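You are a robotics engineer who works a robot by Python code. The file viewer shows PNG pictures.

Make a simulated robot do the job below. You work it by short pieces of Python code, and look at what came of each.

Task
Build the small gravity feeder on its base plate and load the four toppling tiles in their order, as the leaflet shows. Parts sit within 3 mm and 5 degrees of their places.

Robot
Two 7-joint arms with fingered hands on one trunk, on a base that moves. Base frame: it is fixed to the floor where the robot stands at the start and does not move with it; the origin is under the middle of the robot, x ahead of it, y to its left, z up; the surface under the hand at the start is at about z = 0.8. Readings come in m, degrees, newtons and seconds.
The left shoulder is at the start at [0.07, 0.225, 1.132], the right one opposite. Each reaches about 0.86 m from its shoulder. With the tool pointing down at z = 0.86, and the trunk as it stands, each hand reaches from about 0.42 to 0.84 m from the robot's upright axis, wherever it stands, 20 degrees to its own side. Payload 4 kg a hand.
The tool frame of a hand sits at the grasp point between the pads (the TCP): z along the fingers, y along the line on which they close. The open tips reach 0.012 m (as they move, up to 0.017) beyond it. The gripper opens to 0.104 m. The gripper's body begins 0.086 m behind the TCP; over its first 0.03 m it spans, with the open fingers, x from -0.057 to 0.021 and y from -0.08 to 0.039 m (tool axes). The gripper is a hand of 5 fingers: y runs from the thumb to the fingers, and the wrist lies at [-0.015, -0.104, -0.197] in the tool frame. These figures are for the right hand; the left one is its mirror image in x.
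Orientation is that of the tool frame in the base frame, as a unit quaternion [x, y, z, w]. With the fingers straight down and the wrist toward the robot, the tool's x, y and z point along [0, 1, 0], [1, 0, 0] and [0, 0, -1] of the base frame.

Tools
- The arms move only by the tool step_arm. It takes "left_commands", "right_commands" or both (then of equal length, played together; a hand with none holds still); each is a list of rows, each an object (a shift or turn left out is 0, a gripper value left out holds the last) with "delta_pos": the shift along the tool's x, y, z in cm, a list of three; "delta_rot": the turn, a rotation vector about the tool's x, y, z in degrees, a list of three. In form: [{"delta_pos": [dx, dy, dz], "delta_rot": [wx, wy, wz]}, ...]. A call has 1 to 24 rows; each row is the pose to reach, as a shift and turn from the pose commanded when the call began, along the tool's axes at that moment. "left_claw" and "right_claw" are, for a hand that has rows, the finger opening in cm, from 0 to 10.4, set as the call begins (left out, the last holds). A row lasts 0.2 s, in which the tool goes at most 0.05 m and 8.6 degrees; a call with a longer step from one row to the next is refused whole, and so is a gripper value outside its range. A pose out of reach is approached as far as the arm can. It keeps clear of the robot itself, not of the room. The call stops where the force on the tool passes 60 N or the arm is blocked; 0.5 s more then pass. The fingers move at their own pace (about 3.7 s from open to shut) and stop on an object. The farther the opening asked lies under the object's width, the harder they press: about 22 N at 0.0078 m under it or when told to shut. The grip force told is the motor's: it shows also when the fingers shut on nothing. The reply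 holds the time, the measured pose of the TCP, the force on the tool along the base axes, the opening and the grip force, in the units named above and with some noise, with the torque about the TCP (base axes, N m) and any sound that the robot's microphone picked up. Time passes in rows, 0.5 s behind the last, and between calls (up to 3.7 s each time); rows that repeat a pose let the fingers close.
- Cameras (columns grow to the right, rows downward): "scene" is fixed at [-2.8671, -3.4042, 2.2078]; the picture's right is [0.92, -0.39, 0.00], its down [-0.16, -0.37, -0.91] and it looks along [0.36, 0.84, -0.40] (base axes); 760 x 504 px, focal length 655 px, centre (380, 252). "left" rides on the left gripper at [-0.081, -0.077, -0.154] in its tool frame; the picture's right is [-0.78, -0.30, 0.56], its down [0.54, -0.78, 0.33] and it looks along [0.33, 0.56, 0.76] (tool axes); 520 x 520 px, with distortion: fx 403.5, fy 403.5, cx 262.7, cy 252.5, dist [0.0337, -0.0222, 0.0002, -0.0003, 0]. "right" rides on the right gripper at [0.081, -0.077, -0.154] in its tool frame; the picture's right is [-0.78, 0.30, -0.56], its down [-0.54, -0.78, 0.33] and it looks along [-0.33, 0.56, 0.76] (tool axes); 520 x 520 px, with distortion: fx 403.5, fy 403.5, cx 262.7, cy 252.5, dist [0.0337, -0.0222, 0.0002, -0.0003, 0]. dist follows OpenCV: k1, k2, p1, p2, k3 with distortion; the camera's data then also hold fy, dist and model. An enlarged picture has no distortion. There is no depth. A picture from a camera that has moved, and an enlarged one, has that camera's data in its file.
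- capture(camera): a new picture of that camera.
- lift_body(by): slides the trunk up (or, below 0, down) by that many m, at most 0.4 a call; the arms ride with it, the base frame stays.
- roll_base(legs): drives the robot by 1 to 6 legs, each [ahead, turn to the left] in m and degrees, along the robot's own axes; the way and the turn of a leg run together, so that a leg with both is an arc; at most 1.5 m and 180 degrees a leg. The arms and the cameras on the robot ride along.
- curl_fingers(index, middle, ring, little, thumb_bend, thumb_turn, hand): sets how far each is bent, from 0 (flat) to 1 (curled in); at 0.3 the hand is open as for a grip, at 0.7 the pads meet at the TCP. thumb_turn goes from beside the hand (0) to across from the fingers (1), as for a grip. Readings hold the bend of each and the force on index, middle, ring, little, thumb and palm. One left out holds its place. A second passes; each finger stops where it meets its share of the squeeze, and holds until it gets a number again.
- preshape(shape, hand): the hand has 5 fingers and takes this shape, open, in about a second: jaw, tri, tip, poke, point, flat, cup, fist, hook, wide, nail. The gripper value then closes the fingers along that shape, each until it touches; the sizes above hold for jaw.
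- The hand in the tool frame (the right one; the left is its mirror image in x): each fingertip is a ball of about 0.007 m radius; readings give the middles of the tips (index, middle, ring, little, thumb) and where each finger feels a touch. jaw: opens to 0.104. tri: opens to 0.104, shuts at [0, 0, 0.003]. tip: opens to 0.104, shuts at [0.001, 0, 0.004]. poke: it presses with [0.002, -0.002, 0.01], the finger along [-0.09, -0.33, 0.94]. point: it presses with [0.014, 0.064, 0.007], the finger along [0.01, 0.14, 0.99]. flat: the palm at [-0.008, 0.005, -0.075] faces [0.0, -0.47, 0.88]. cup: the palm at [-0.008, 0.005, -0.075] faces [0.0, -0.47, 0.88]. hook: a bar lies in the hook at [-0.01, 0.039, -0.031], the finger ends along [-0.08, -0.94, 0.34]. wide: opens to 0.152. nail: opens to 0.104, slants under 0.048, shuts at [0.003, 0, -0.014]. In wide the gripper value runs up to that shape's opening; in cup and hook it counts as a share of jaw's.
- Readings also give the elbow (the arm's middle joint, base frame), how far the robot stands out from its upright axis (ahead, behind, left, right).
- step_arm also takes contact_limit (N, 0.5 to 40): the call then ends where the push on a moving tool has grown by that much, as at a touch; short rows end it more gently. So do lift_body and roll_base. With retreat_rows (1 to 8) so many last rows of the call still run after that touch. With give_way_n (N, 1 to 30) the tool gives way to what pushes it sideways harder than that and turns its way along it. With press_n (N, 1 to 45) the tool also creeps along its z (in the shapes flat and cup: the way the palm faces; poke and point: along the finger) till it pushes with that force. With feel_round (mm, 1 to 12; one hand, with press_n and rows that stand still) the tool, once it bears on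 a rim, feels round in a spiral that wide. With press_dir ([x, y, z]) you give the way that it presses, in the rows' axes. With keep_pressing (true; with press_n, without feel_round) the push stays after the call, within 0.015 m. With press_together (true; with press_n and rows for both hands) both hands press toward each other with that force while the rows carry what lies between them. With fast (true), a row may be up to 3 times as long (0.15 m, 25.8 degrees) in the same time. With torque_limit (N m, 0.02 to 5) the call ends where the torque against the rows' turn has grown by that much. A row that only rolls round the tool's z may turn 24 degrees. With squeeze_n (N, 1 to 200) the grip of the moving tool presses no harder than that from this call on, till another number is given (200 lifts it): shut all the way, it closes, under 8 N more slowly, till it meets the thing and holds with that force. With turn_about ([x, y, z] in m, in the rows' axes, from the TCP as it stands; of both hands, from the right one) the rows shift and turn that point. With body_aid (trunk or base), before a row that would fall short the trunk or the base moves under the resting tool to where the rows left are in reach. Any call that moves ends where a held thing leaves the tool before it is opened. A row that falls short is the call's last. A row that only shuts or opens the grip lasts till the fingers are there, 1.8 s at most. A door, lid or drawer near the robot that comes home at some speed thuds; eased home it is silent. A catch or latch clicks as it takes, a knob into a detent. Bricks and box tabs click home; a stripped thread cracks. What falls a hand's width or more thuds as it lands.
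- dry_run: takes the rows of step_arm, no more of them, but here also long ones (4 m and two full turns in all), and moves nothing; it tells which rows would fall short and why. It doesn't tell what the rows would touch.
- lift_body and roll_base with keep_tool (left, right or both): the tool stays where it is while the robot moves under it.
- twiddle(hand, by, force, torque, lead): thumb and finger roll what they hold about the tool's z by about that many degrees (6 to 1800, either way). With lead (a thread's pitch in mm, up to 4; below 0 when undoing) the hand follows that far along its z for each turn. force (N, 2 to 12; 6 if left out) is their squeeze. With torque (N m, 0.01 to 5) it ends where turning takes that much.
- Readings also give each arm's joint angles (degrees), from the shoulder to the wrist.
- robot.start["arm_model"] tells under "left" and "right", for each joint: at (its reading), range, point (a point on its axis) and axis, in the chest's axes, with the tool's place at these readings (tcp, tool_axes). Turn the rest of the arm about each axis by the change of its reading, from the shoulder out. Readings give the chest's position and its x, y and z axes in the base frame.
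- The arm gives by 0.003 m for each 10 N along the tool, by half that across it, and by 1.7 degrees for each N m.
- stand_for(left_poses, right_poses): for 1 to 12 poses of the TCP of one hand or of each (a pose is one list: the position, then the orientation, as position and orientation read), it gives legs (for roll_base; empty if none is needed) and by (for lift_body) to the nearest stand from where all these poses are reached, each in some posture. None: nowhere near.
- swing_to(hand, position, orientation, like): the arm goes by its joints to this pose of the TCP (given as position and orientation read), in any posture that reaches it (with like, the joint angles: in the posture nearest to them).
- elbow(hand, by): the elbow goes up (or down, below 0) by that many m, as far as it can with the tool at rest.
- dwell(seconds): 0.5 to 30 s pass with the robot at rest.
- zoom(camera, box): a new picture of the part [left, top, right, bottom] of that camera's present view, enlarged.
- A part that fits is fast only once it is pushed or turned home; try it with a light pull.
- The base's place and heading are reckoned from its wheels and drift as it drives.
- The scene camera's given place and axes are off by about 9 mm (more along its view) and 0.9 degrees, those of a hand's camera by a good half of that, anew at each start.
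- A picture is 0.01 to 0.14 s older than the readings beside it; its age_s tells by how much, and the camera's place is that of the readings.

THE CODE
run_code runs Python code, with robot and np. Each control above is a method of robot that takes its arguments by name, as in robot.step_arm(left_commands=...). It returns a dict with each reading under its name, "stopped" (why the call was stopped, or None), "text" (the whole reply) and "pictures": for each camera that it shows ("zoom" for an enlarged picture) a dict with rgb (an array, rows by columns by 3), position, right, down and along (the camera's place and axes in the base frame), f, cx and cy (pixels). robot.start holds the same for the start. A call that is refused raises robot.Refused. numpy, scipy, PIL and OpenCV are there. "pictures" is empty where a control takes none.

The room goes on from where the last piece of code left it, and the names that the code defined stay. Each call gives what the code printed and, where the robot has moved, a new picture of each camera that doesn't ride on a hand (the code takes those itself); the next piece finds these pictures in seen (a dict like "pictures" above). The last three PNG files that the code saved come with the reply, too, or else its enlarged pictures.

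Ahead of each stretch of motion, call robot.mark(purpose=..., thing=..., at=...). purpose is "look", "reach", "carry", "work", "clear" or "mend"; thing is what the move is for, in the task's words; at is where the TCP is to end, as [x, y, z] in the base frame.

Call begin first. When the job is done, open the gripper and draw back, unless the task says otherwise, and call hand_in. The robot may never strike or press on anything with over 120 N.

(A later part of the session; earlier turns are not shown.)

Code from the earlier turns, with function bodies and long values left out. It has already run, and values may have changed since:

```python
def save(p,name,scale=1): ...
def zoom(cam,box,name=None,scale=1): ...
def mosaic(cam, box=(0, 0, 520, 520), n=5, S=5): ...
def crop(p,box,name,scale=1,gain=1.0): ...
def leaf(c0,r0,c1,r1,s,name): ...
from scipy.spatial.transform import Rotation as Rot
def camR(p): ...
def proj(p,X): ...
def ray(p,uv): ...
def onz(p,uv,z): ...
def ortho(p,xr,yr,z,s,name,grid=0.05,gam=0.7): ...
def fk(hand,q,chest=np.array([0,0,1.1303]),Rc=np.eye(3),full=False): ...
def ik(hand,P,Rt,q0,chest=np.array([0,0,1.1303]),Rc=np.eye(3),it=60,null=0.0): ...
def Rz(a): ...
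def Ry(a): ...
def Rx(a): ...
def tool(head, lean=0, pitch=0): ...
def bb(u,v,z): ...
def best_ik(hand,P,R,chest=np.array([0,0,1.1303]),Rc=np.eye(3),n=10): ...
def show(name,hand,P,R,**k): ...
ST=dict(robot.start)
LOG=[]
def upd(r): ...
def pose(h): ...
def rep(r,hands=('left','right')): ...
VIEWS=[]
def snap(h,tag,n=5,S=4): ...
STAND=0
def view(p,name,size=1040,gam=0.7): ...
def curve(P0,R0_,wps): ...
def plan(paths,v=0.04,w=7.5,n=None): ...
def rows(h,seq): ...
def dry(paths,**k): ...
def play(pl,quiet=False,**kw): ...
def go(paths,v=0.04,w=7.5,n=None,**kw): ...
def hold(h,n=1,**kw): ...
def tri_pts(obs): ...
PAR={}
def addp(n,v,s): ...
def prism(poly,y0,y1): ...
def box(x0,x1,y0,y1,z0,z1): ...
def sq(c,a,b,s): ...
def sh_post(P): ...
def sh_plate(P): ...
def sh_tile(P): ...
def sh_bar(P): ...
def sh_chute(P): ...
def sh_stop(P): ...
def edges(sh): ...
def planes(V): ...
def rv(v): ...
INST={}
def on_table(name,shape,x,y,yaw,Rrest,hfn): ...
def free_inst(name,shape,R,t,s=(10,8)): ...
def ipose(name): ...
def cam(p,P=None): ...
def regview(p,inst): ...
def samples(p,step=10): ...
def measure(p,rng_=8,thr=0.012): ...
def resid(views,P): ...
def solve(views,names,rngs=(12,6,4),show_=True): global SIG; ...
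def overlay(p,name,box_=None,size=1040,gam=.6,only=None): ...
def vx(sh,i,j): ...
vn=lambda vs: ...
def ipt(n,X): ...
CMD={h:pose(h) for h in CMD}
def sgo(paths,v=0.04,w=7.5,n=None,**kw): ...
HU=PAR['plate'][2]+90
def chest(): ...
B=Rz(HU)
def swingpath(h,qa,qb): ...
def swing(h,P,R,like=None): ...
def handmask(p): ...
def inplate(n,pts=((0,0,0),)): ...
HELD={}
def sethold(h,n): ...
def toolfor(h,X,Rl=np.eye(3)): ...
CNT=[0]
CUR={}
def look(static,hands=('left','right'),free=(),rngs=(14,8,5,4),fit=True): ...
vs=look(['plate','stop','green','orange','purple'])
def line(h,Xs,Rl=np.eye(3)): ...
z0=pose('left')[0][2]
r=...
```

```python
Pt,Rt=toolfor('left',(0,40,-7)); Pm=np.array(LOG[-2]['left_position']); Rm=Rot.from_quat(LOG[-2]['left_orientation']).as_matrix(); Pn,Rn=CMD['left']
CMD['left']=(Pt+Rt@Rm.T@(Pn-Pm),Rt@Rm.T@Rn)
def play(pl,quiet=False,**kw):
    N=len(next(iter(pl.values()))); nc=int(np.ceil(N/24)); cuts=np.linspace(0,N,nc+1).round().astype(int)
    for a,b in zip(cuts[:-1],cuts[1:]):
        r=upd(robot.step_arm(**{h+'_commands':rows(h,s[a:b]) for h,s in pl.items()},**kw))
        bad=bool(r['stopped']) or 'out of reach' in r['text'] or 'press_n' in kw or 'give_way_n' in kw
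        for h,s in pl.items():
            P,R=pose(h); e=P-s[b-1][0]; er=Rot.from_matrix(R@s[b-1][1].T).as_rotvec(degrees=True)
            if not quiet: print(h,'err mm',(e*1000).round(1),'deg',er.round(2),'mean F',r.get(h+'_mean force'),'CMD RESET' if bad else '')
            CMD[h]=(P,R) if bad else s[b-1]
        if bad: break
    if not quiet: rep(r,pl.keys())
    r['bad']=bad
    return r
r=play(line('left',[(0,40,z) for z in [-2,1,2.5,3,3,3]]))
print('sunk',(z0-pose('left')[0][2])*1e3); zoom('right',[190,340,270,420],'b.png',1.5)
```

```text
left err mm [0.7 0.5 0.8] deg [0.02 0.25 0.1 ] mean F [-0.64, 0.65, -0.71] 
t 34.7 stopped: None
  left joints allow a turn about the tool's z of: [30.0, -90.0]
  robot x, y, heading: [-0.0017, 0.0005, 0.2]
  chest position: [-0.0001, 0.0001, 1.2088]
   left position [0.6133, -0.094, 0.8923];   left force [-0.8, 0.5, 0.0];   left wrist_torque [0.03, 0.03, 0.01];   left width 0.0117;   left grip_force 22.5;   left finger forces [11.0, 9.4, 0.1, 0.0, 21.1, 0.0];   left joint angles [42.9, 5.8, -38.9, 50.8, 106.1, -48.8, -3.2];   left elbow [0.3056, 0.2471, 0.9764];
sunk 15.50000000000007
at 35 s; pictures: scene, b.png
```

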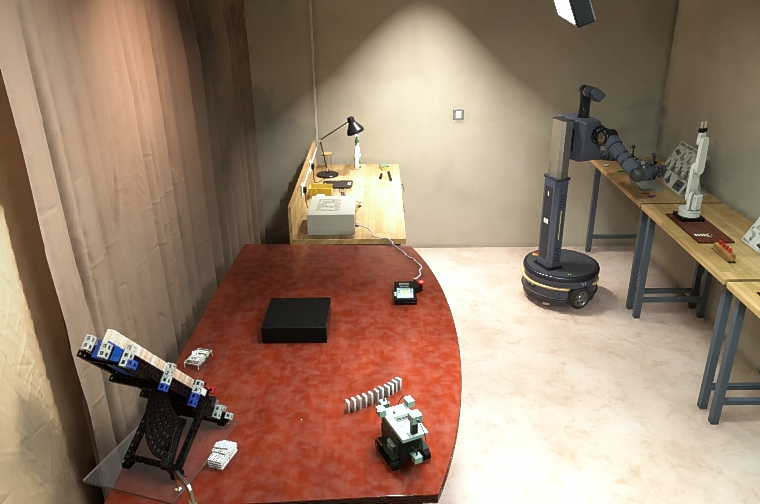

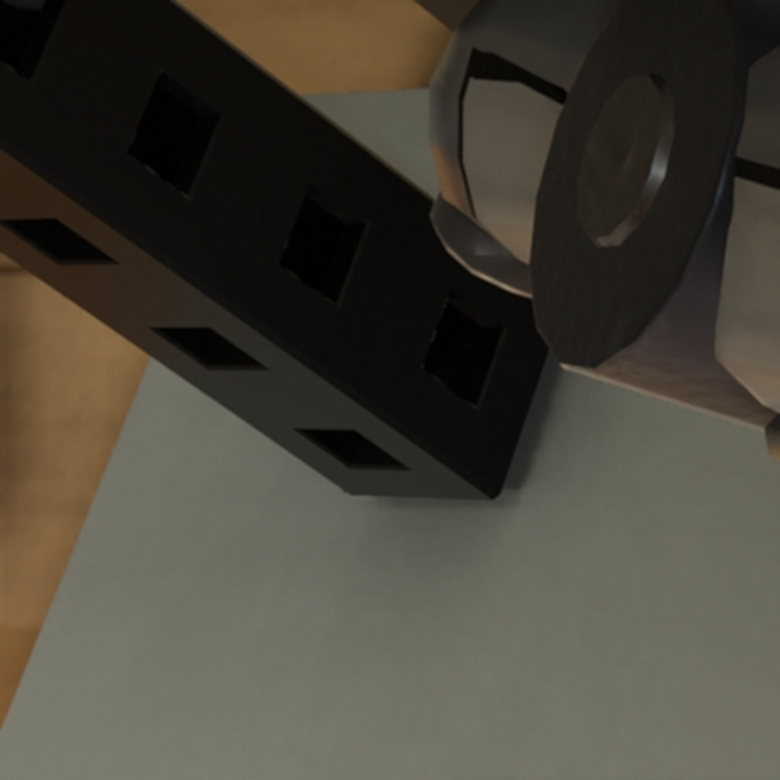

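```python
r=play(line('left',[(0,40,z) for z in [1,-2,-6,-10,-13,-15,-15,-15]]))
print('sunk',(z0-pose('left')[0][2])*1e3); zoom('right',[190,340,270,420],'a.png',1.5)
if not r['bad']:
    r=play(line('left',[(0,40,z) for z in [-10,-4,0,1.5,1.5,1.5]]))
    print('sunk',(z0-pose('left')[0][2])*1e3); zoom('right',[190,340,270,420],'b.png',1.5)
    vs=look(['plate','stop','green','orange','purple'])
    inplate(CUR['left'],[(0,0,0),(0,0,115)]); inplate(CUR['right'],[(0,0,-15)])
```

```text
left err mm [ 3.5  1.5 12.9] deg [-1.3  -0.46  0.23] mean F [-0.72, 2.5, 18.6] 
t 36.6 stopped: None
  left joints allow a turn about the tool's z of: [20.0, -80.0]
  robot x, y, heading: [-0.0017, 0.0005, 0.2]
  chest position: [-0.0025, 0.0017, 1.208]
   left position [0.6161, -0.093, 0.8864];   left force [-0.3, 2.8, 17.6];   left wrist_torque [-0.05, 0.04, -0.01];   left width 0.0118;   left grip_force 21.7;   left finger forces [11.1, 8.6, 0.1, 0.0, 21.4, 0.1];   left joint angles [43.1, 3.9, -36.9, 46.3, 107.9, -50.3, -8.2];   left elbow [0.308, 0.2349, 0.9795];
sunk 21.400000000000084
left err mm [1.2 0.9 1.1] deg [-0.21 -0.02  0.24] mean F [-0.21, 0.43, 0.27] 
t 37.8 stopped: None
  left joints allow a turn about the tool's z of: [30.0, -90.0]
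  robot x, y, heading: [-0.0017, 0.0005, 0.2]
  chest position: [0.0012, -0.0004, 1.2082]
   left position [0.6138, -0.0936, 0.8911];   left force [-0.5, 0.1, 0.4];   left wrist_torque [0.02, -0.01, 0.03];   left width 0.0124;   left grip_force 21.9;   left finger forces [12.0, 9.5, 0.0, 0.0, 21.6, 0.1];   left joint angles [43.3, 6.0, -40.1, 49.9, 108.4, -48.3, -4.9];   left elbow [0.3075, 0.2468, 0.9822];
sunk 16.70000000000005
view corr [array([-0.08, -0.01, -0.53,  0.04,  0.01,  0.04]), array([ 0.03, -0.01,  0.92,  0.03, -0.1 , -0.06])]
l_2 rot [-1.13  0.64  1.  ] [array([ 0.08, 40.28,  2.24]), array([  1.34,  42.57, 117.21])]
r_2 rot [0.46 1.47 0.89] [array([147.73,   9.04,  48.27])]
at 38 s; pictures: scene, a.png, b.png
```

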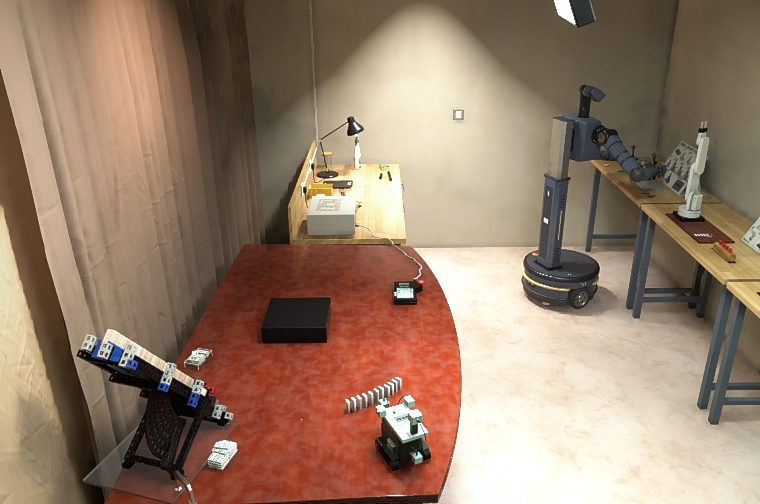

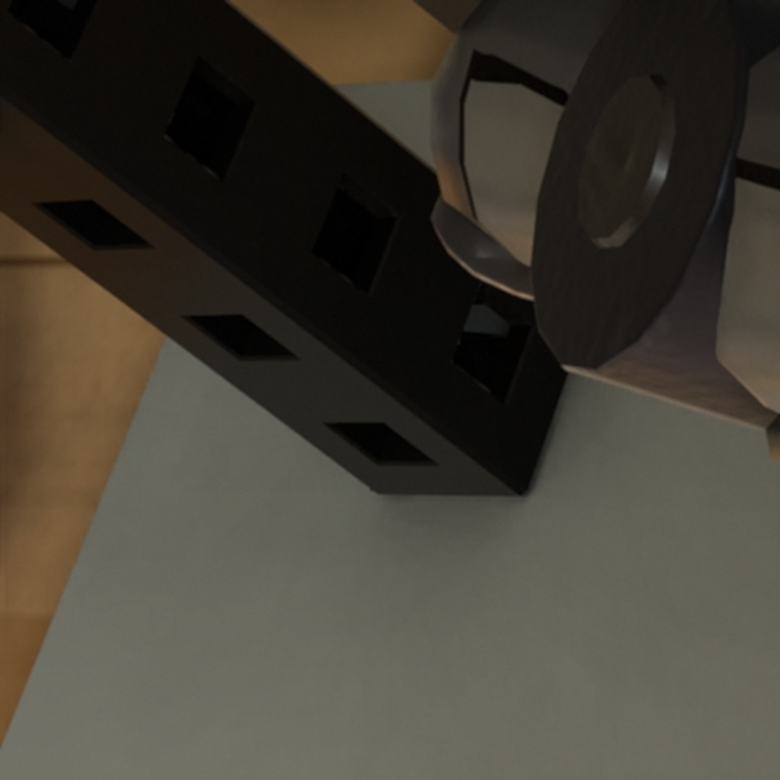

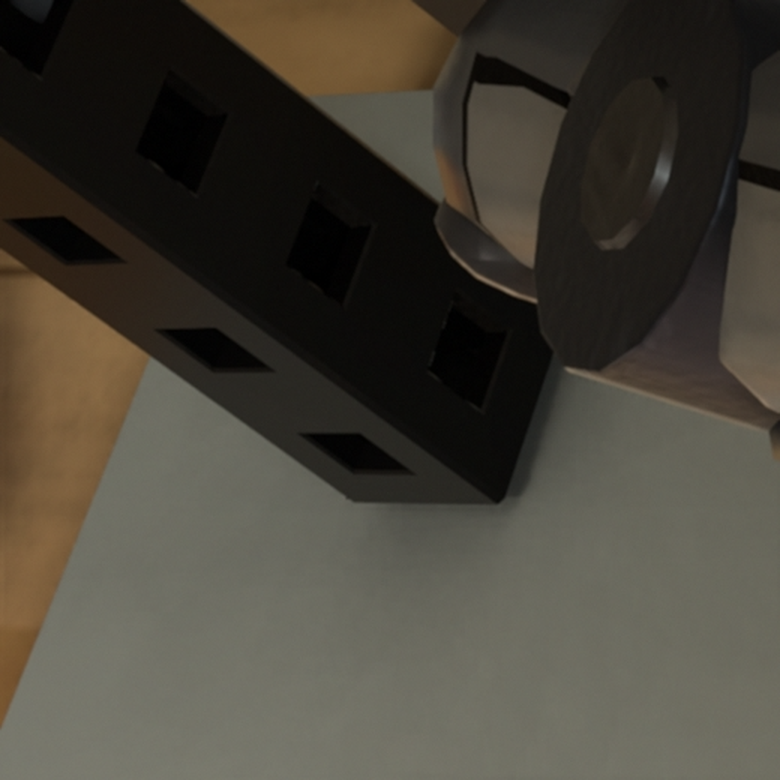

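```python
robot.mark(purpose='carry',thing='the left black post',at=toolfor('left',(0,40,0))[0].tolist())
r=play(line('left',[(0,40,z) for z in [1,-1]]),quiet=True)
wL=ipt('plate',(-150,-50,130))
robot.mark(purpose='clear',thing='the left black post',at=wL.tolist())
r=hold('left',left_claw=5.0,quiet=True); print(ST['left_width']); del HELD['left']
Rp,tp=ipose('plate'); free_inst('far',sh_post,Rp,ipt('plate',(0,40,0)),(0.4,1))
P0,Rl=CMD['left']
robot.mark(purpose='carry',thing='the right black post',at=toolfor('right',(0,-40,0))[0].tolist())
r=sgo({'left':[(P0-Rl[:,2]*.05,Rl),(wL,tool(HU,-75))],'right':[toolfor('right',(25,-38,45)),toolfor('right',(0,-40,21))]},v=0.022)
vs=look(['plate','stop','green','orange','purple'],free=['far'],rngs=(22,14,8,5,4))
inplate('far',[(0,0,0),(0,0,115)]); inplate(CUR['right'],[(0,0,-15),(0,0,115)])
overlay(vs[0],'l.png'); overlay(vs[1],'r.png')
```

```text
0.0502
left err mm [-0.   2.   0.7] deg [-0.35 -0.12  0.12] mean F None 
right err mm [-0.3  2.2 -0.9] deg [-0.16 -0.03 -0.05] mean F None 
t 42.7 stopped: None
  left joints allow a turn about the tool's z of: [50.0, -120.0]
  right joints allow a turn about the tool's z of: [140.0, -330.0]
  robot x, y, heading: [-0.0017, 0.0005, 0.2]
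  chest position: [0.0, 0.0001, 1.2093]
   left position [0.5857, 0.0791, 0.9502];   left force [-0.1, 0.1, 0.2];   left wrist_torque [0.01, -0.01, 0.0];   left width 0.0502;   left grip_force 0.0;   left finger forces [0.1, 0.0, 0.0, 0.0, 0.1, 0.0];   left joint angles [37.8, 28.2, -32.2, 69.2, 115.0, -60.8, 0.9];   left elbow [0.2665, 0.3714, 0.9865];
   right position [0.5343, -0.0673, 0.9123];   right force [-0.6, 0.4, -0.1];   right wrist_torque [-0.01, 0.0, 0.01];   right width 0.0121;   right grip_force 21.9;   right finger forces [11.8, 9.7, 0.0, 0.0, 21.4, 0.1];   right joint angles [5.4, 31.5, -32.1, 113.5, 2.5, -25.3, 107.9];   right elbow [0.1131, -0.3877, 0.9234];
view corr [array([0.4 , 0.65, 0.09, 0.05, 0.06, 0.07]), array([ 0.07,  0.44,  0.18,  0.07, -0.09, -0.03])]
far rot [-0.08  0.2   1.88] [array([ 0.16, 40.26,  0.06]), array([  0.56,  40.42, 115.06])]
r_3 rot [-0.29  0.11  0.63] [array([ -2.42, -41.45,   5.82]), array([ -2.16, -40.8 , 135.81])]
at 43 s; pictures: scene, l.png, r.png
```

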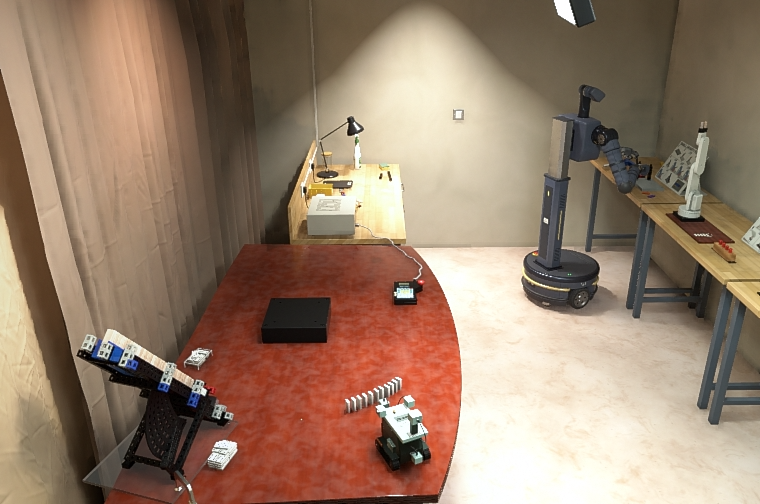

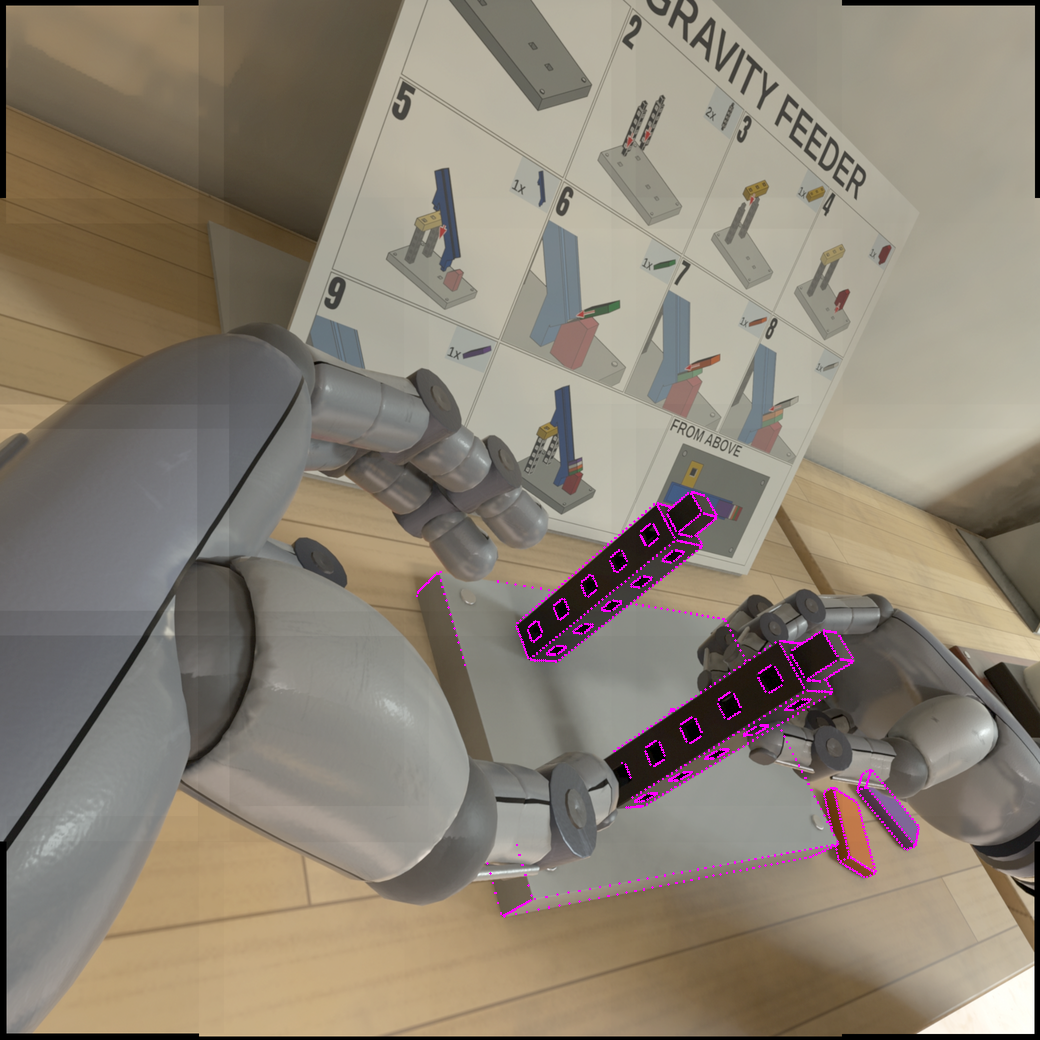

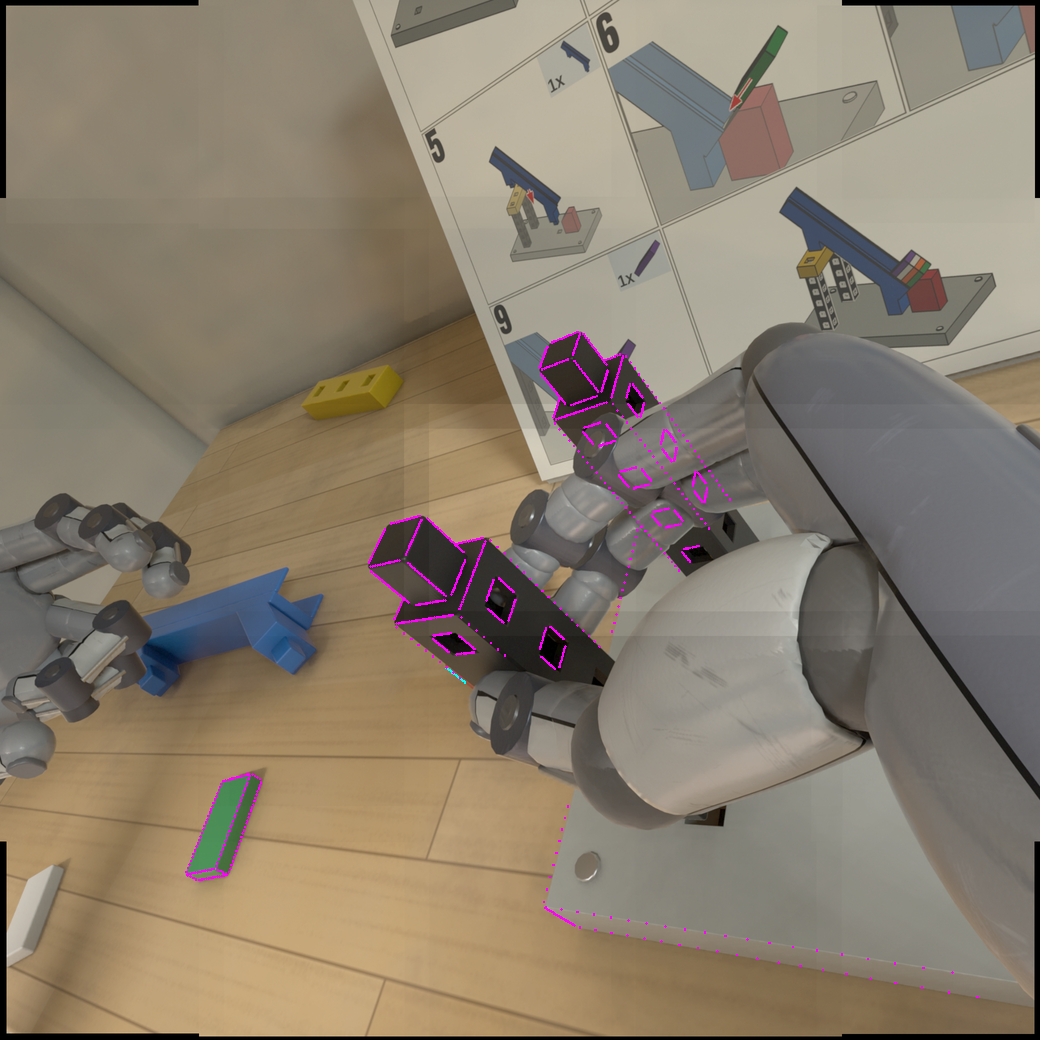

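```python
vs[1]['inst']+=['bar','chute']; VK3=vs
r=play(line('right',[(-.8,-40.5,19),(0,-40,17)]),quiet=True)
vs=look(['plate','green','orange','purple','far'])
inplate(CUR['right'],[(0,0,-15),(0,0,115)])
z0=pose('right')[0][2]
r=play(line('right',[(0,-40,z) for z in [16.3,15.3,14.3,12.8,10.5,8,5.5,3,1,-.5,-2]]),contact_limit=5)
print('sunk',(z0-pose('right')[0][2])*1e3)
vs=look(['plate','green','orange','purple','far'])
inplate(CUR['right'],[(0,0,0),(0,0,115)]); overlay(vs[0],'l.png',(480,480,940,940))
```

```text
view corr [array([0.39, 0.65, 0.16, 0.05, 0.08, 0.07]), array([ 0.04,  0.1 ,  0.07,  0.14, -0.13, -0.07])]
r_4 rot [-0.28  0.11  0.12] [array([  1.22, -40.05,   2.26]), array([  1.47, -39.41, 132.26])]
right err mm [0.9 1.5 1.6] deg [ 0.26 -0.13  0.29] mean F None 
t 45.7 stopped: None
  right joints allow a turn about the tool's z of: [140.0, -320.0]
  robot x, y, heading: [-0.0017, 0.0005, 0.2]
  chest position: [-0.0002, -0.0001, 1.2093]
   right position [0.5356, -0.069, 0.8918];   right force [-0.5, -0.2, 2.1];   right wrist_torque [0.06, 0.0, 0.02];   right width 0.0128;   right grip_force 22.4;   right finger forces [11.7, 10.4, 0.1, 0.0, 22.2, 0.0];   right joint angles [3.4, 29.7, -31.2, 110.2, 0.5, -21.4, 107.1];   right elbow [0.1052, -0.3767, 0.9172];
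sunk 16.39999999999997
view corr [array([0.33, 0.52, 0.15, 0.06, 0.05, 0.06]), array([-0.05, -0.88, -0.16,  0.05, -0.03, -0.12])]
r_5 rot [-0.02  0.32 -0.4 ] [array([ -0.81, -39.93,   0.3 ]), array([ -0.17, -39.9 , 115.29])]
at 46 s; pictures: scene, l.png
```

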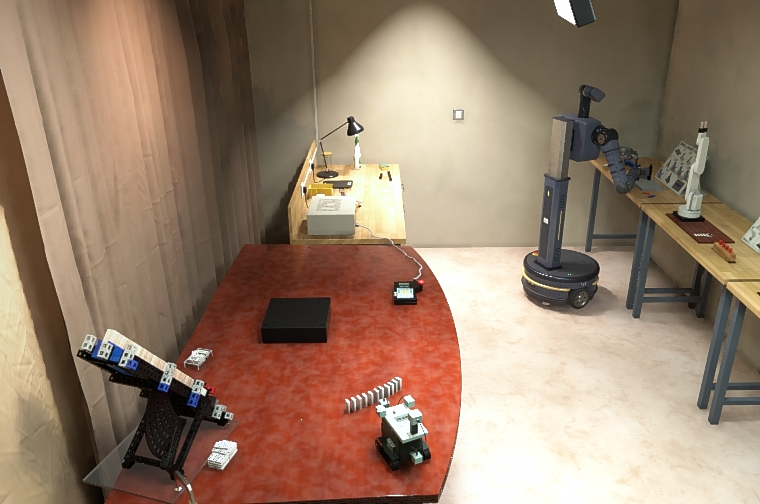

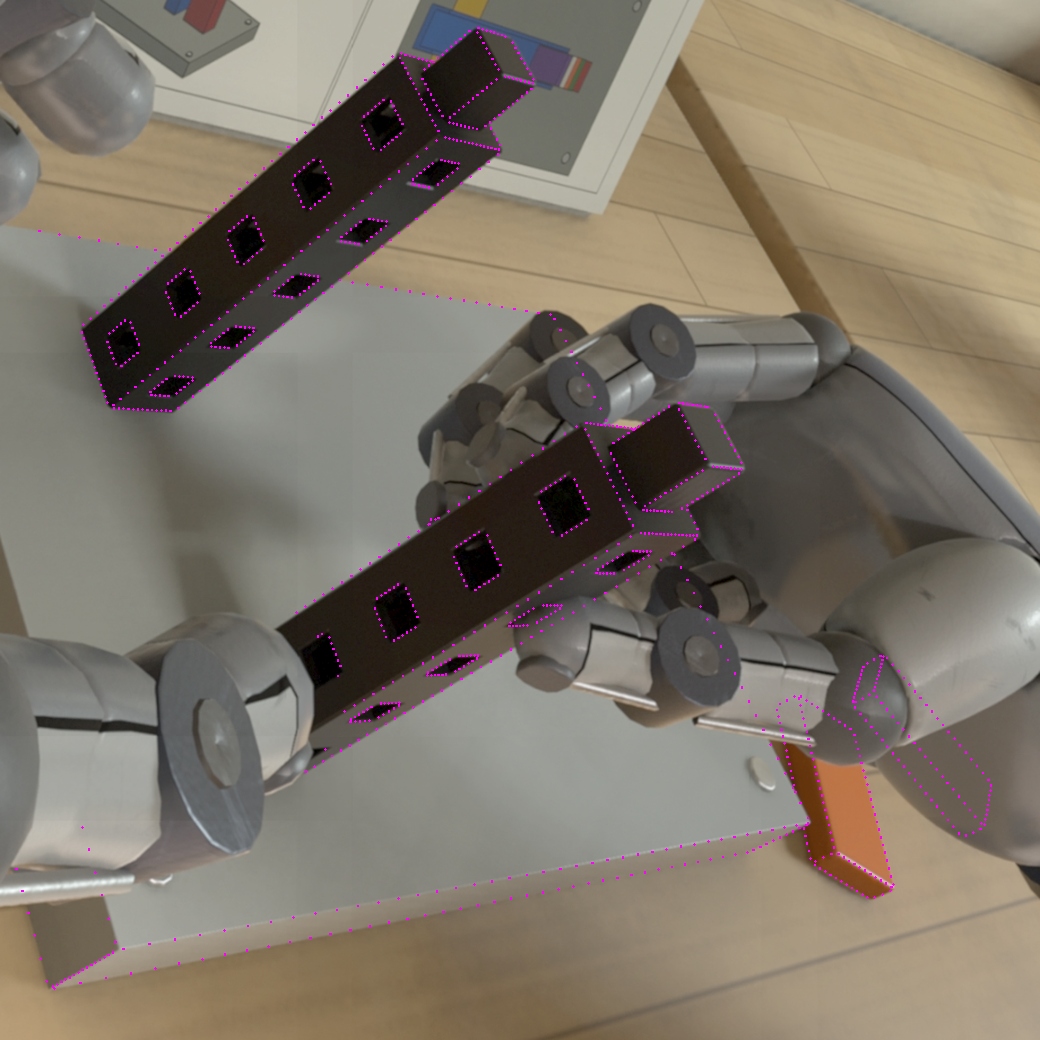

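```python
def stand(d,th,cz,arc=True):
    a=np.radians(th)
    p=np.array([d*np.sin(a)/a,d*(1-np.cos(a))/a,cz]) if (arc and th) else np.array([d,0,cz])
    return dict(chest=p,Rc=Rz(th))
def ch_pt(s,n,Y):
    a=np.radians(50); return (110-s*np.cos(a)+n*np.sin(a),Y,30+s*np.sin(a)+n*np.cos(a))
T_=[('barpick','left',ipt('bar',(0,0,15)),tool(-36.1,0)),('barpick10','left',ipt('bar',(0,0,15)),tool(-36.1,12)),('barplace','left',ipt('plate',(0,0,115)),tool(HU-90,0)),('barhov','left',ipt('plate',(0,0,150)),tool(HU-90,0)),
('stoppick','left',ipt('stop',(0,6,24)),tool(-80.8,45)),('stopplace','left',ipt('plate',(136,6,24)),tool(HU-90,-45)),('stophov','left',ipt('plate',(136,6,70)),tool(HU-90,-45)),
('chutepick','left',ipt('chute',ch_pt(110,5,-17)),tool(-17.7,0)),('obs','right',ipt('plate',(200,-20,170)),tool(HU,75))]
for d,th,cz in [(.24,0,1.21),(.22,-10,1.21),(.20,-20,1.21)]:
    s=stand(d,th,cz); print(d,th,cz,(B.T@s['chest']).round(3))
    for n,h,P,R in T_: show('  '+n,h,P,R,n=6,**s)
zoom('scene',[500,90,740,330],'z.png',2)
```

```text
0.24 0 1.21 [0.22  0.095 1.21 ]
  barpick left 0 None
  barpick10 left 5 (28, array([ 62.,   9., -49.,  30.,  53., -44., -30.]), array([0.61, 0.26, 1.07]))
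  barplace left 4 (32, array([ 62.,  18., -76., 112.,  83., -70., -27.]), array([0.59, 0.31, 1.07]))
  barhov left 5 (31, array([ 68.,  18., -75., 113.,  88., -71., -24.]), array([0.61, 0.31, 1.09]))
  stoppick left 5 (20, array([ 22.,  35., -71., 124.,  -7., -54., -10.]), array([0.42, 0.4 , 0.95]))
  stopplace left 3 (4, array([ 54., -19., -80.,  45., 106., -87., -40.]), array([0.56, 0.1 , 1.03]))
  stophov left 1 (6, array([ 58., -17., -80.,  53., 110., -87., -33.]), array([0.57, 0.11, 1.05]))
  chutepick left 4 (43, array([ 26.,  48., -35., 101.,  44., -60.,  16.]), array([0.43, 0.46, 1.01]))
  obs right 3 (2, array([-46., -11.,  56., 142., 106., -75.,   8.]), array([ 0.08, -0.18,  0.98]))
0.22 -10 1.21 [0.208 0.069 1.21 ]
  barpick left 6 (18, array([ 63.,  19., -32.,  20.,  63., -51., -45.]), array([0.63, 0.24, 1.08]))
  barpick10 left 4 (40, array([ 55.,  25., -41.,  42.,  51., -47., -28.]), array([0.6 , 0.27, 1.05]))
  barplace left 5 (25, array([ 57.,  33., -68., 119.,  83., -71., -26.]), array([0.6 , 0.31, 1.06]))
  barhov left 3 (24, array([ 63.,  33., -68., 120.,  88., -72., -23.]), array([0.61, 0.31, 1.09]))
  stoppick left 4 (15, array([ 15.,  47., -64., 129., -11., -52.,  -2.]), array([0.44, 0.4 , 0.98]))
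  stopplace left 3 (21, array([ 53.,  -2., -75.,  60., 106., -84., -34.]), array([0.58, 0.11, 1.01]))
  stophov left 3 (22, array([ 56.,  -1., -74.,  67., 109., -85., -28.]), array([0.6 , 0.12, 1.03]))
  chutepick left 4 (41, array([ 10.,  59., -19., 103.,  49., -54.,  16.]), array([0.42, 0.46, 1.04]))
  obs right 4 (0, array([-42.,   2.,  35., 144.,  92., -63.,  17.]), array([ 0.04, -0.24,  0.95]))
0.2 -20 1.21 [0.194 0.046 1.21 ]
  barpick left 5 (27, array([ 55.,  33., -25.,  29.,  64., -54., -44.]), array([0.62, 0.24, 1.07]))
  barpick10 left 6 (45, array([ 48.,  38., -32.,  47.,  54., -48., -29.]), array([0.6 , 0.26, 1.04]))
  barplace left 5 (19, array([ 48.,  48., -57., 125.,  84., -72., -28.]), array([0.59, 0.31, 1.06]))
  barhov left 5 (18, array([ 54.,  48., -58., 126.,  89., -73., -25.]), array([0.6 , 0.31, 1.08]))
  stoppick left 4 (12, array([  6.,  60., -56., 132., -17., -50.,  11.]), array([0.46, 0.4 , 1.03]))
  stopplace left 4 (36, array([  74.,   13., -110.,   72.,  -35.,   62.,  134.]), array([0.65, 0.1 , 1.11]))
  stophov left 3 (35, array([  81.,   15., -112.,   78.,  -30.,   61.,  136.]), array([0.66, 0.11, 1.15]))
  chutepick left 6 (42, array([-17.,  62.,   9., 102.,  55., -50.,  12.]), array([0.42, 0.44, 1.06]))
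  obs right 5 (3, array([-34.,  59.,  -5., 141.,  66., -10.,  56.]), array([ 0.01, -0.51,  1.06]))
at 46 s; pictures: z.png
```

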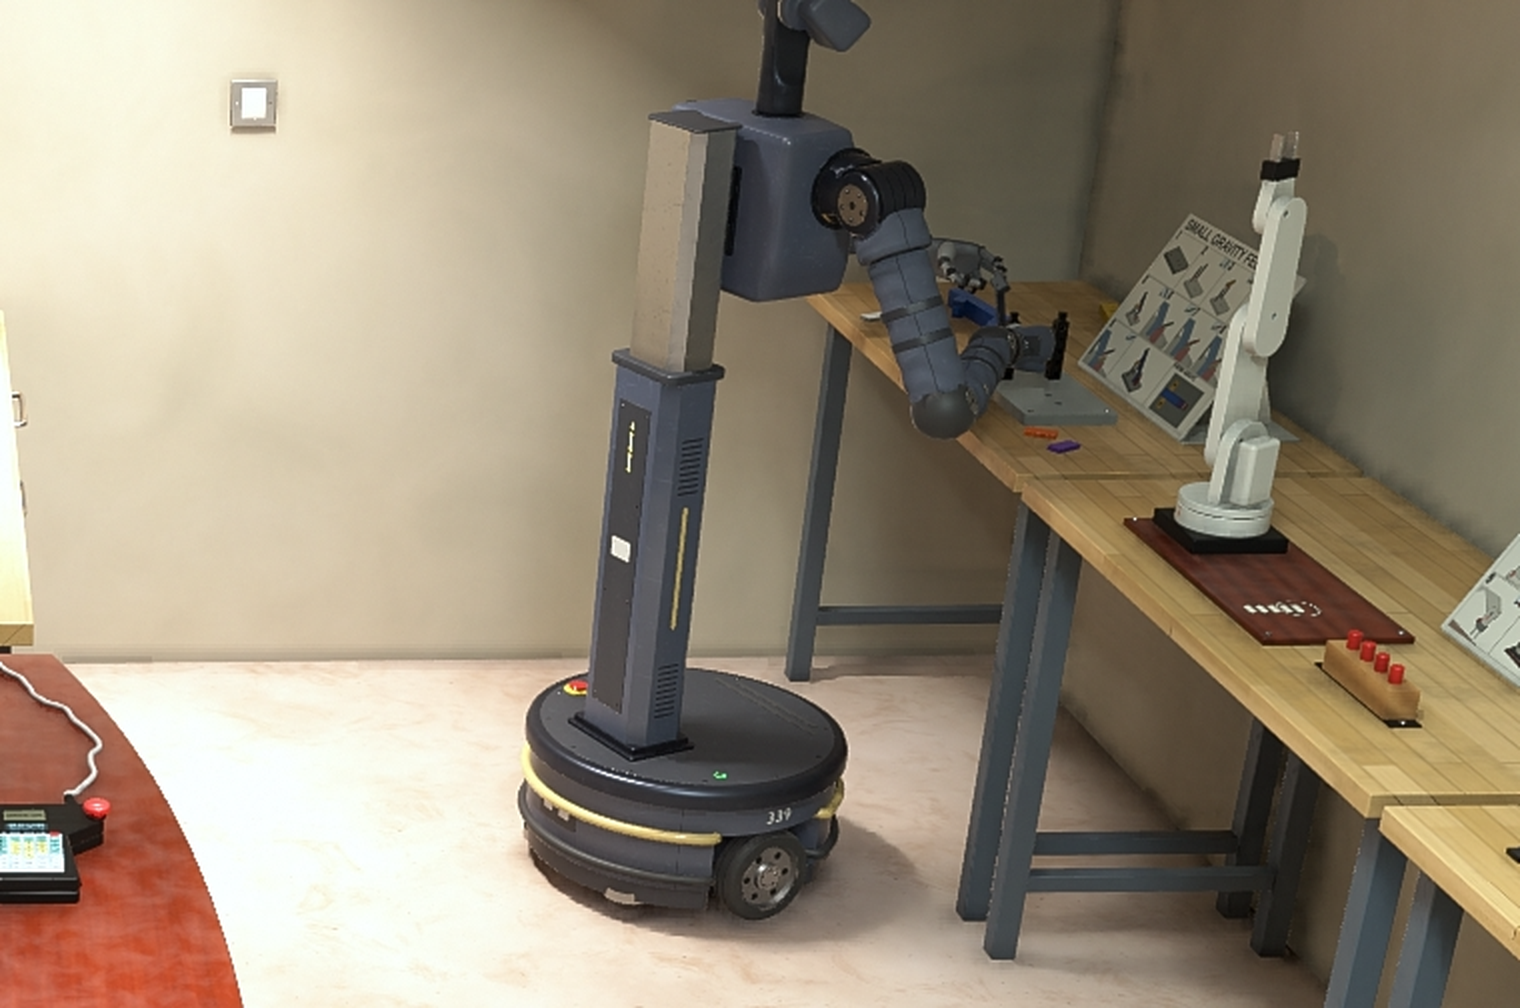

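```python
def vcam(h,P,R):
    p=[q for q in VIEWS if q['hand']==h][1]; c=cam(p); Rr=p['R'].T@camR(c); tr=p['R'].T@(c['position']-p['P']); Rc=R@Rr
    return dict(position=P+R@tr,right=Rc[:,0],down=Rc[:,1],along=Rc[:,2],f=807,cx=525.4,cy=505)
s1=stand(.19,-20,1.209)
for X,hd,ln in [((260,20,140),10,70),((280,30,130),0,70),((280,40,120),10,75),((300,50,120),20,70),((290,50,120),0,80)]:
    P=ipt('plate',X); R=tool(HU+hd,ln); c=vcam('right',P,R)
    q,e=ik('right',P,R,[-30,55,-5,135,60,-10,60],**s1)
    print(X,hd,ln,q.round(),round(e,4),(B.T@c['position']).round(2),[proj(c,ipt('plate',x)).round().tolist() for x in [(0,40,115),(0,-40,115),(0,40,0),(136,0,0),(136,0,60)]])
```

```text
(260, 20, 140) 10 70 [  7.  83. -45. 124.   6.  17. 128.] 0.0 [ 0.52 -0.23  1.09] [[184.0, 569.0], [72.0, 719.0], [343.0, 686.0], [476.0, 819.0], [387.0, 757.0]]
(280, 30, 130) 0 70 [-15.  84. -27. 125.  45.  14.  89.] 0.0 [ 0.5  -0.24  1.08] [[72.0, 660.0], [-50.0, 835.0], [254.0, 769.0], [403.0, 881.0], [302.0, 824.0]]
(280, 40, 120) 10 75 [ 11.  79. -50. 114.   7.  26. 127.] 0.0 [ 0.54 -0.26  1.06] [[149.0, 605.0], [38.0, 757.0], [321.0, 715.0], [431.0, 847.0], [327.0, 786.0]]
(300, 50, 120) 20 70 [ 16.  76. -46. 106. -18.  38. 149.] 0.0 [ 0.57 -0.28  1.07] [[149.0, 507.0], [33.0, 636.0], [304.0, 627.0], [380.0, 775.0], [286.0, 712.0]]
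(290, 50, 120) 0 80 [ -2.  78. -40. 115.  32.  25. 106.] 0.0001 [ 0.52 -0.27  1.05] [[114.0, 740.0], [4.0, 918.0], [305.0, 836.0], [430.0, 951.0], [312.0, 896.0]]
at 46 s; pictures: none, as the robot has not moved
```

```python
oR=(ipt('plate',(280,15,125)),tool(HU+10,75))
robot.mark(purpose='clear',thing='the right black post',at=oR[0].tolist())
r=hold('right',right_claw=4.4,quiet=True); print(ST['right_width']); del HELD['right']
Rp,tp=ipose('plate'); free_inst('near',sh_post,Rp,ipt('plate',(0,-40,0)),(0.4,1))
pre=ipt('bar',(-25,0,125)); Rpre=tool(-36.1,8)
Pl=s1['Rc'].T@(pre-s1['chest']*[1,1,0]); Rl=s1['Rc'].T@Rpre; print(Pl,B.T@Pl)
P0,Rr=CMD['right']
r=sgo({'right':[(P0-Rr[:,2]*.06,Rr),oR],'left':[(Pl,Rl)]},v=0.035)
vs=look(['plate','far'],hands=['right'],free=['near'],rngs=(22,14,8,5,4))
inplate('near',[(0,0,0),(0,0,115)]); overlay(vs[0],'r.png'); view(robot.capture(camera='left')['pictures']['left'],'l.png',700)
```

```text
0.0433
[0.6782 0.4738 0.9251] [0.434  0.7044 0.9251]
right err mm [-1.2  0.2 -0.4] deg [ 0.17  0.34 -0.12] mean F None 
left err mm [2.2 1.5 1.6] deg [-0.05  0.06  0.21] mean F None 
t 50.6 stopped: None
  left joints allow a turn about the tool's z of: [30.0, -120.0]
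  right joints allow a turn about the tool's z of: [60.0, -110.0]
  robot x, y, heading: [-0.0017, 0.0005, 0.2]
  chest position: [0.0001, -0.0003, 1.2096]
   right position [0.4732, -0.3431, 0.9441];   right force [0.1, -1.1, -1.0];   right wrist_torque [0.02, 0.01, -0.01];   right width 0.0433;   right grip_force 0.0;   right finger forces [0.0, 0.1, 0.1, 0.0, 0.0, 0.0];   right joint angles [-21.0, 80.7, -12.7, 99.6, 17.7, 30.1, 127.4];   right elbow [0.0674, -0.5505, 1.149];
   left position [0.6804, 0.4753, 0.9267];   left force [0.5, 0.2, 0.8];   left wrist_torque [-0.04, 0.04, 0.0];   left width 0.0502;   left grip_force 0.0;   left finger forces [0.1, 0.0, 0.0, 0.0, 0.1, 0.0];   left joint angles [59.2, 50.7, -47.1, 58.4, 68.9, -57.2, -20.3];   left elbow [0.267, 0.4697, 1.1048];
view corr [array([ 1.11,  0.41, -0.14, -0.01, -0.  , -0.25])]
near rot [-0.26 -0.33 -0.67] [array([ -0.14, -39.91,   0.18]), array([ -0.79, -39.39, 115.18])]
at 51 s; pictures: scene, r.png, l.png
```

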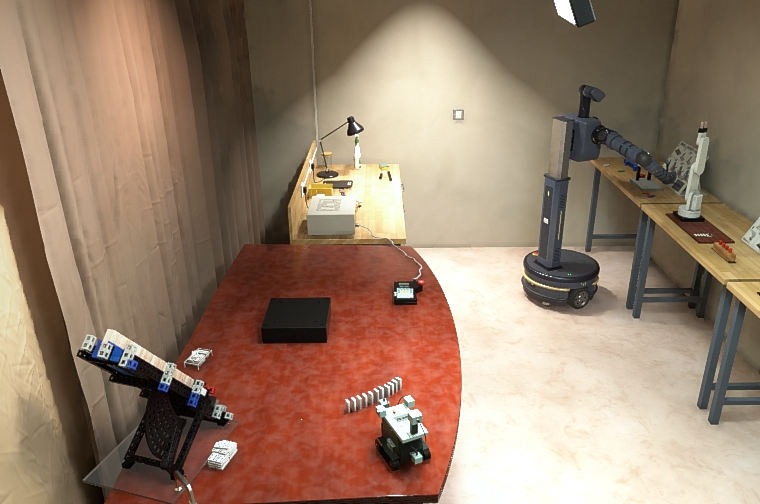

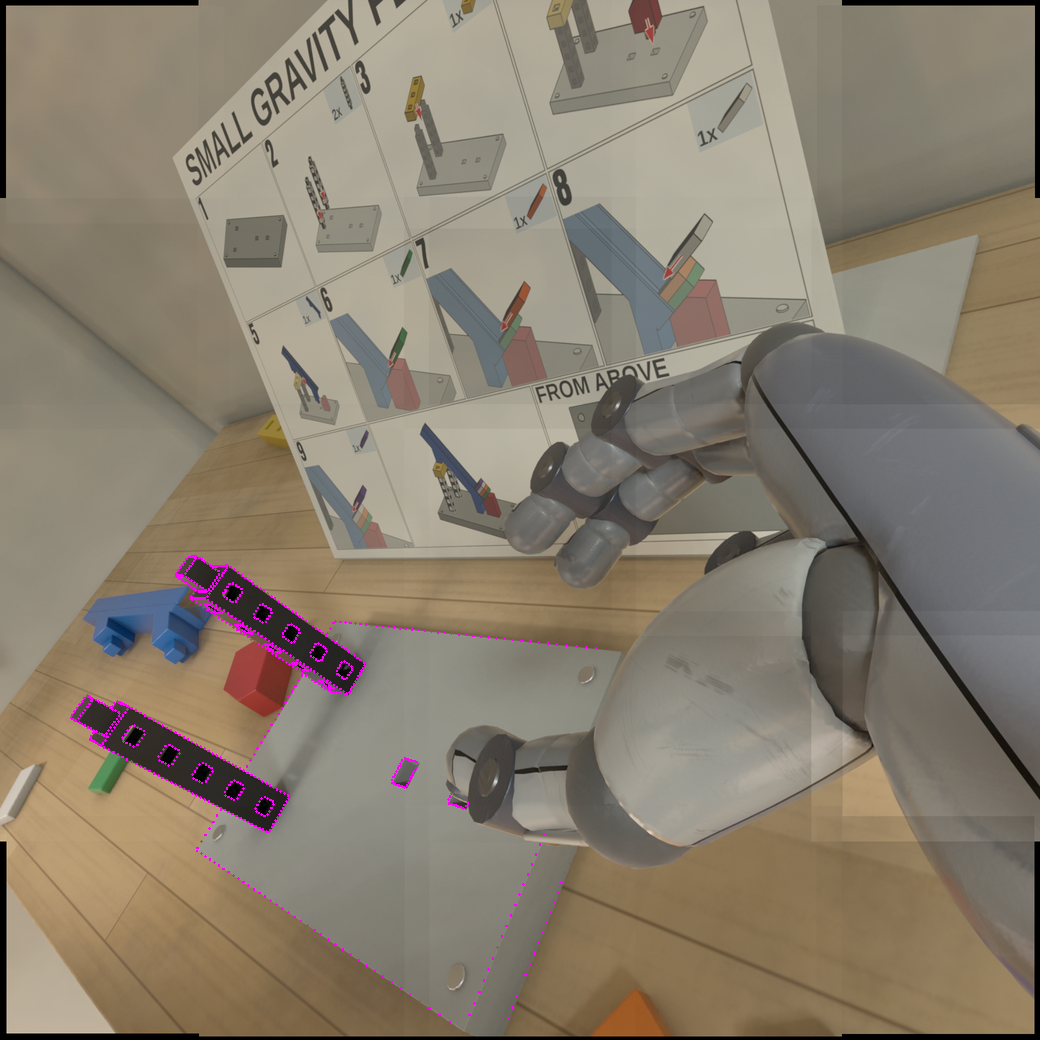

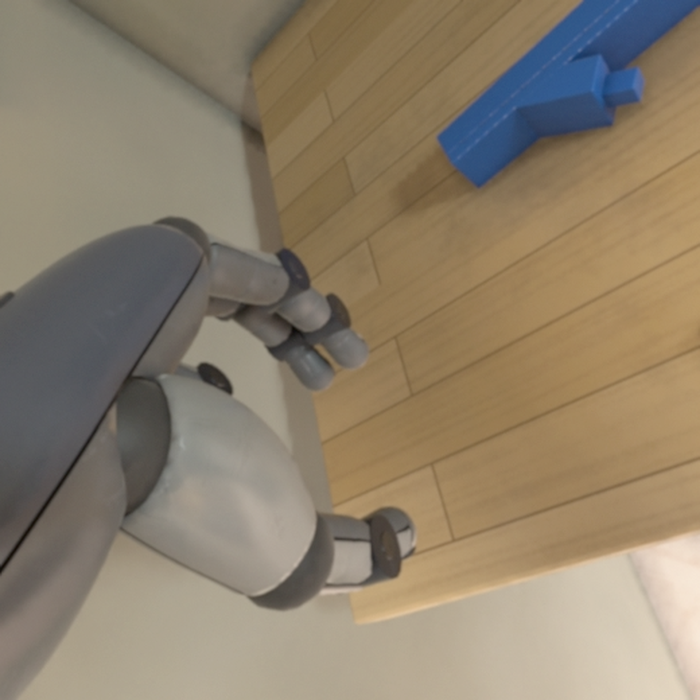

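```python
def rawpose(h): return np.array(ST[h+'_position'],float),Rot.from_quat(ST[h+'_orientation']).as_matrix()
C6=np.array([.6,0,0])
def tomap(P,R):
    s=PAR['st%d'%STAND]; Rs=Rz(s[2]); return Rs@(P-C6)+C6+np.r_[s[:2],0]*1e-3,Rs@R
def toraw(P,R):
    s=PAR['st%d'%STAND]; Rs=Rz(s[2]); return Rs.T@(P-C6-np.r_[s[:2],0]*1e-3)+C6,Rs.T@R
def pose(h): return tomap(*rawpose(h))
def chest():
    P,R=tomap(np.array(ST['chest position']),np.array(ST['chest axes']).T); return dict(chest=P,Rc=R)
def snap(h,tag,n=5,S=4):
    p=mosaic(h,n=n,S=S); p['hand']=h; p['tag']=tag; p['P'],p['R']=rawpose(h); p['tips']=np.array(ST[h+'_fingertips']); p['stand']=STAND
    VIEWS.append(p); return p
def swing(h,P,R,like=None):
    kw={'like':[float(x) for x in like]} if like is not None else {}
    Pr,Rr=toraw(P,R)
    r=upd(robot.swing_to(hand=h,position=Pr.tolist(),orientation=Rot.from_matrix(Rr).as_quat().tolist(),**kw)); rep(r,[h])
    CMD[h]=(P,R) if not r['stopped'] else pose(h); print('err',(pose(h)[0]-P)*1e3); return r
robot.mark(purpose='reach',thing='the yellow crossbar',at=ipt('bar',(0,0,15)).tolist())
r=upd(robot.roll_base(legs=[[0.19,-20]],keep_tool='right')); rep(r); print(ST['chest axes'])
STAND=1; addp('st1',np.zeros(3),[10,10,1.5])
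vl=snap('left','barpre'); vr=snap('right','st1')
regview(vl,['bar']); regview(vr,['plate','far','near','stop','chute'])
overlay(vl,'l.png'); overlay(vr,'r.png')
```

```text
t 55.2 stopped: None
  robot x, y, heading: [0.1838, -0.0306, -19.8]
  chest position: [0.1889, -0.0317, 1.2082]
   left position [0.9891, 0.1861, 0.9262];   left force [-0.3, -0.1, 0.3];   left wrist_torque [-0.04, 0.03, 0.0];   left width 0.0502;   left grip_force 0.1;   left finger forces [0.0, 0.0, 0.0, 0.0, 0.0, 0.1];   left joint angles [59.1, 50.4, -46.6, 58.0, 69.0, -57.5, -21.3];   left elbow [0.5984, 0.3223, 1.1073];
   right position [0.4778, -0.3416, 0.9434];   right force [0.3, -0.6, 0.1];   right wrist_torque [-0.02, -0.01, 0.0];   right width 0.0433;   right grip_force 0.0;   right finger forces [0.1, 0.1, 0.0, 0.1, 0.1, 0.1];   right joint angles [-13.9, 78.9, -25.5, 118.0, 2.3, 25.8, 129.9];   right elbow [0.0691, -0.5679, 1.1337];
[[0.9411, -0.3382, -0.0002], [0.3382, 0.9411, -0.0001], [0.0003, 0.0, 1.0]]
at 55 s; pictures: scene, l.png, r.png
```

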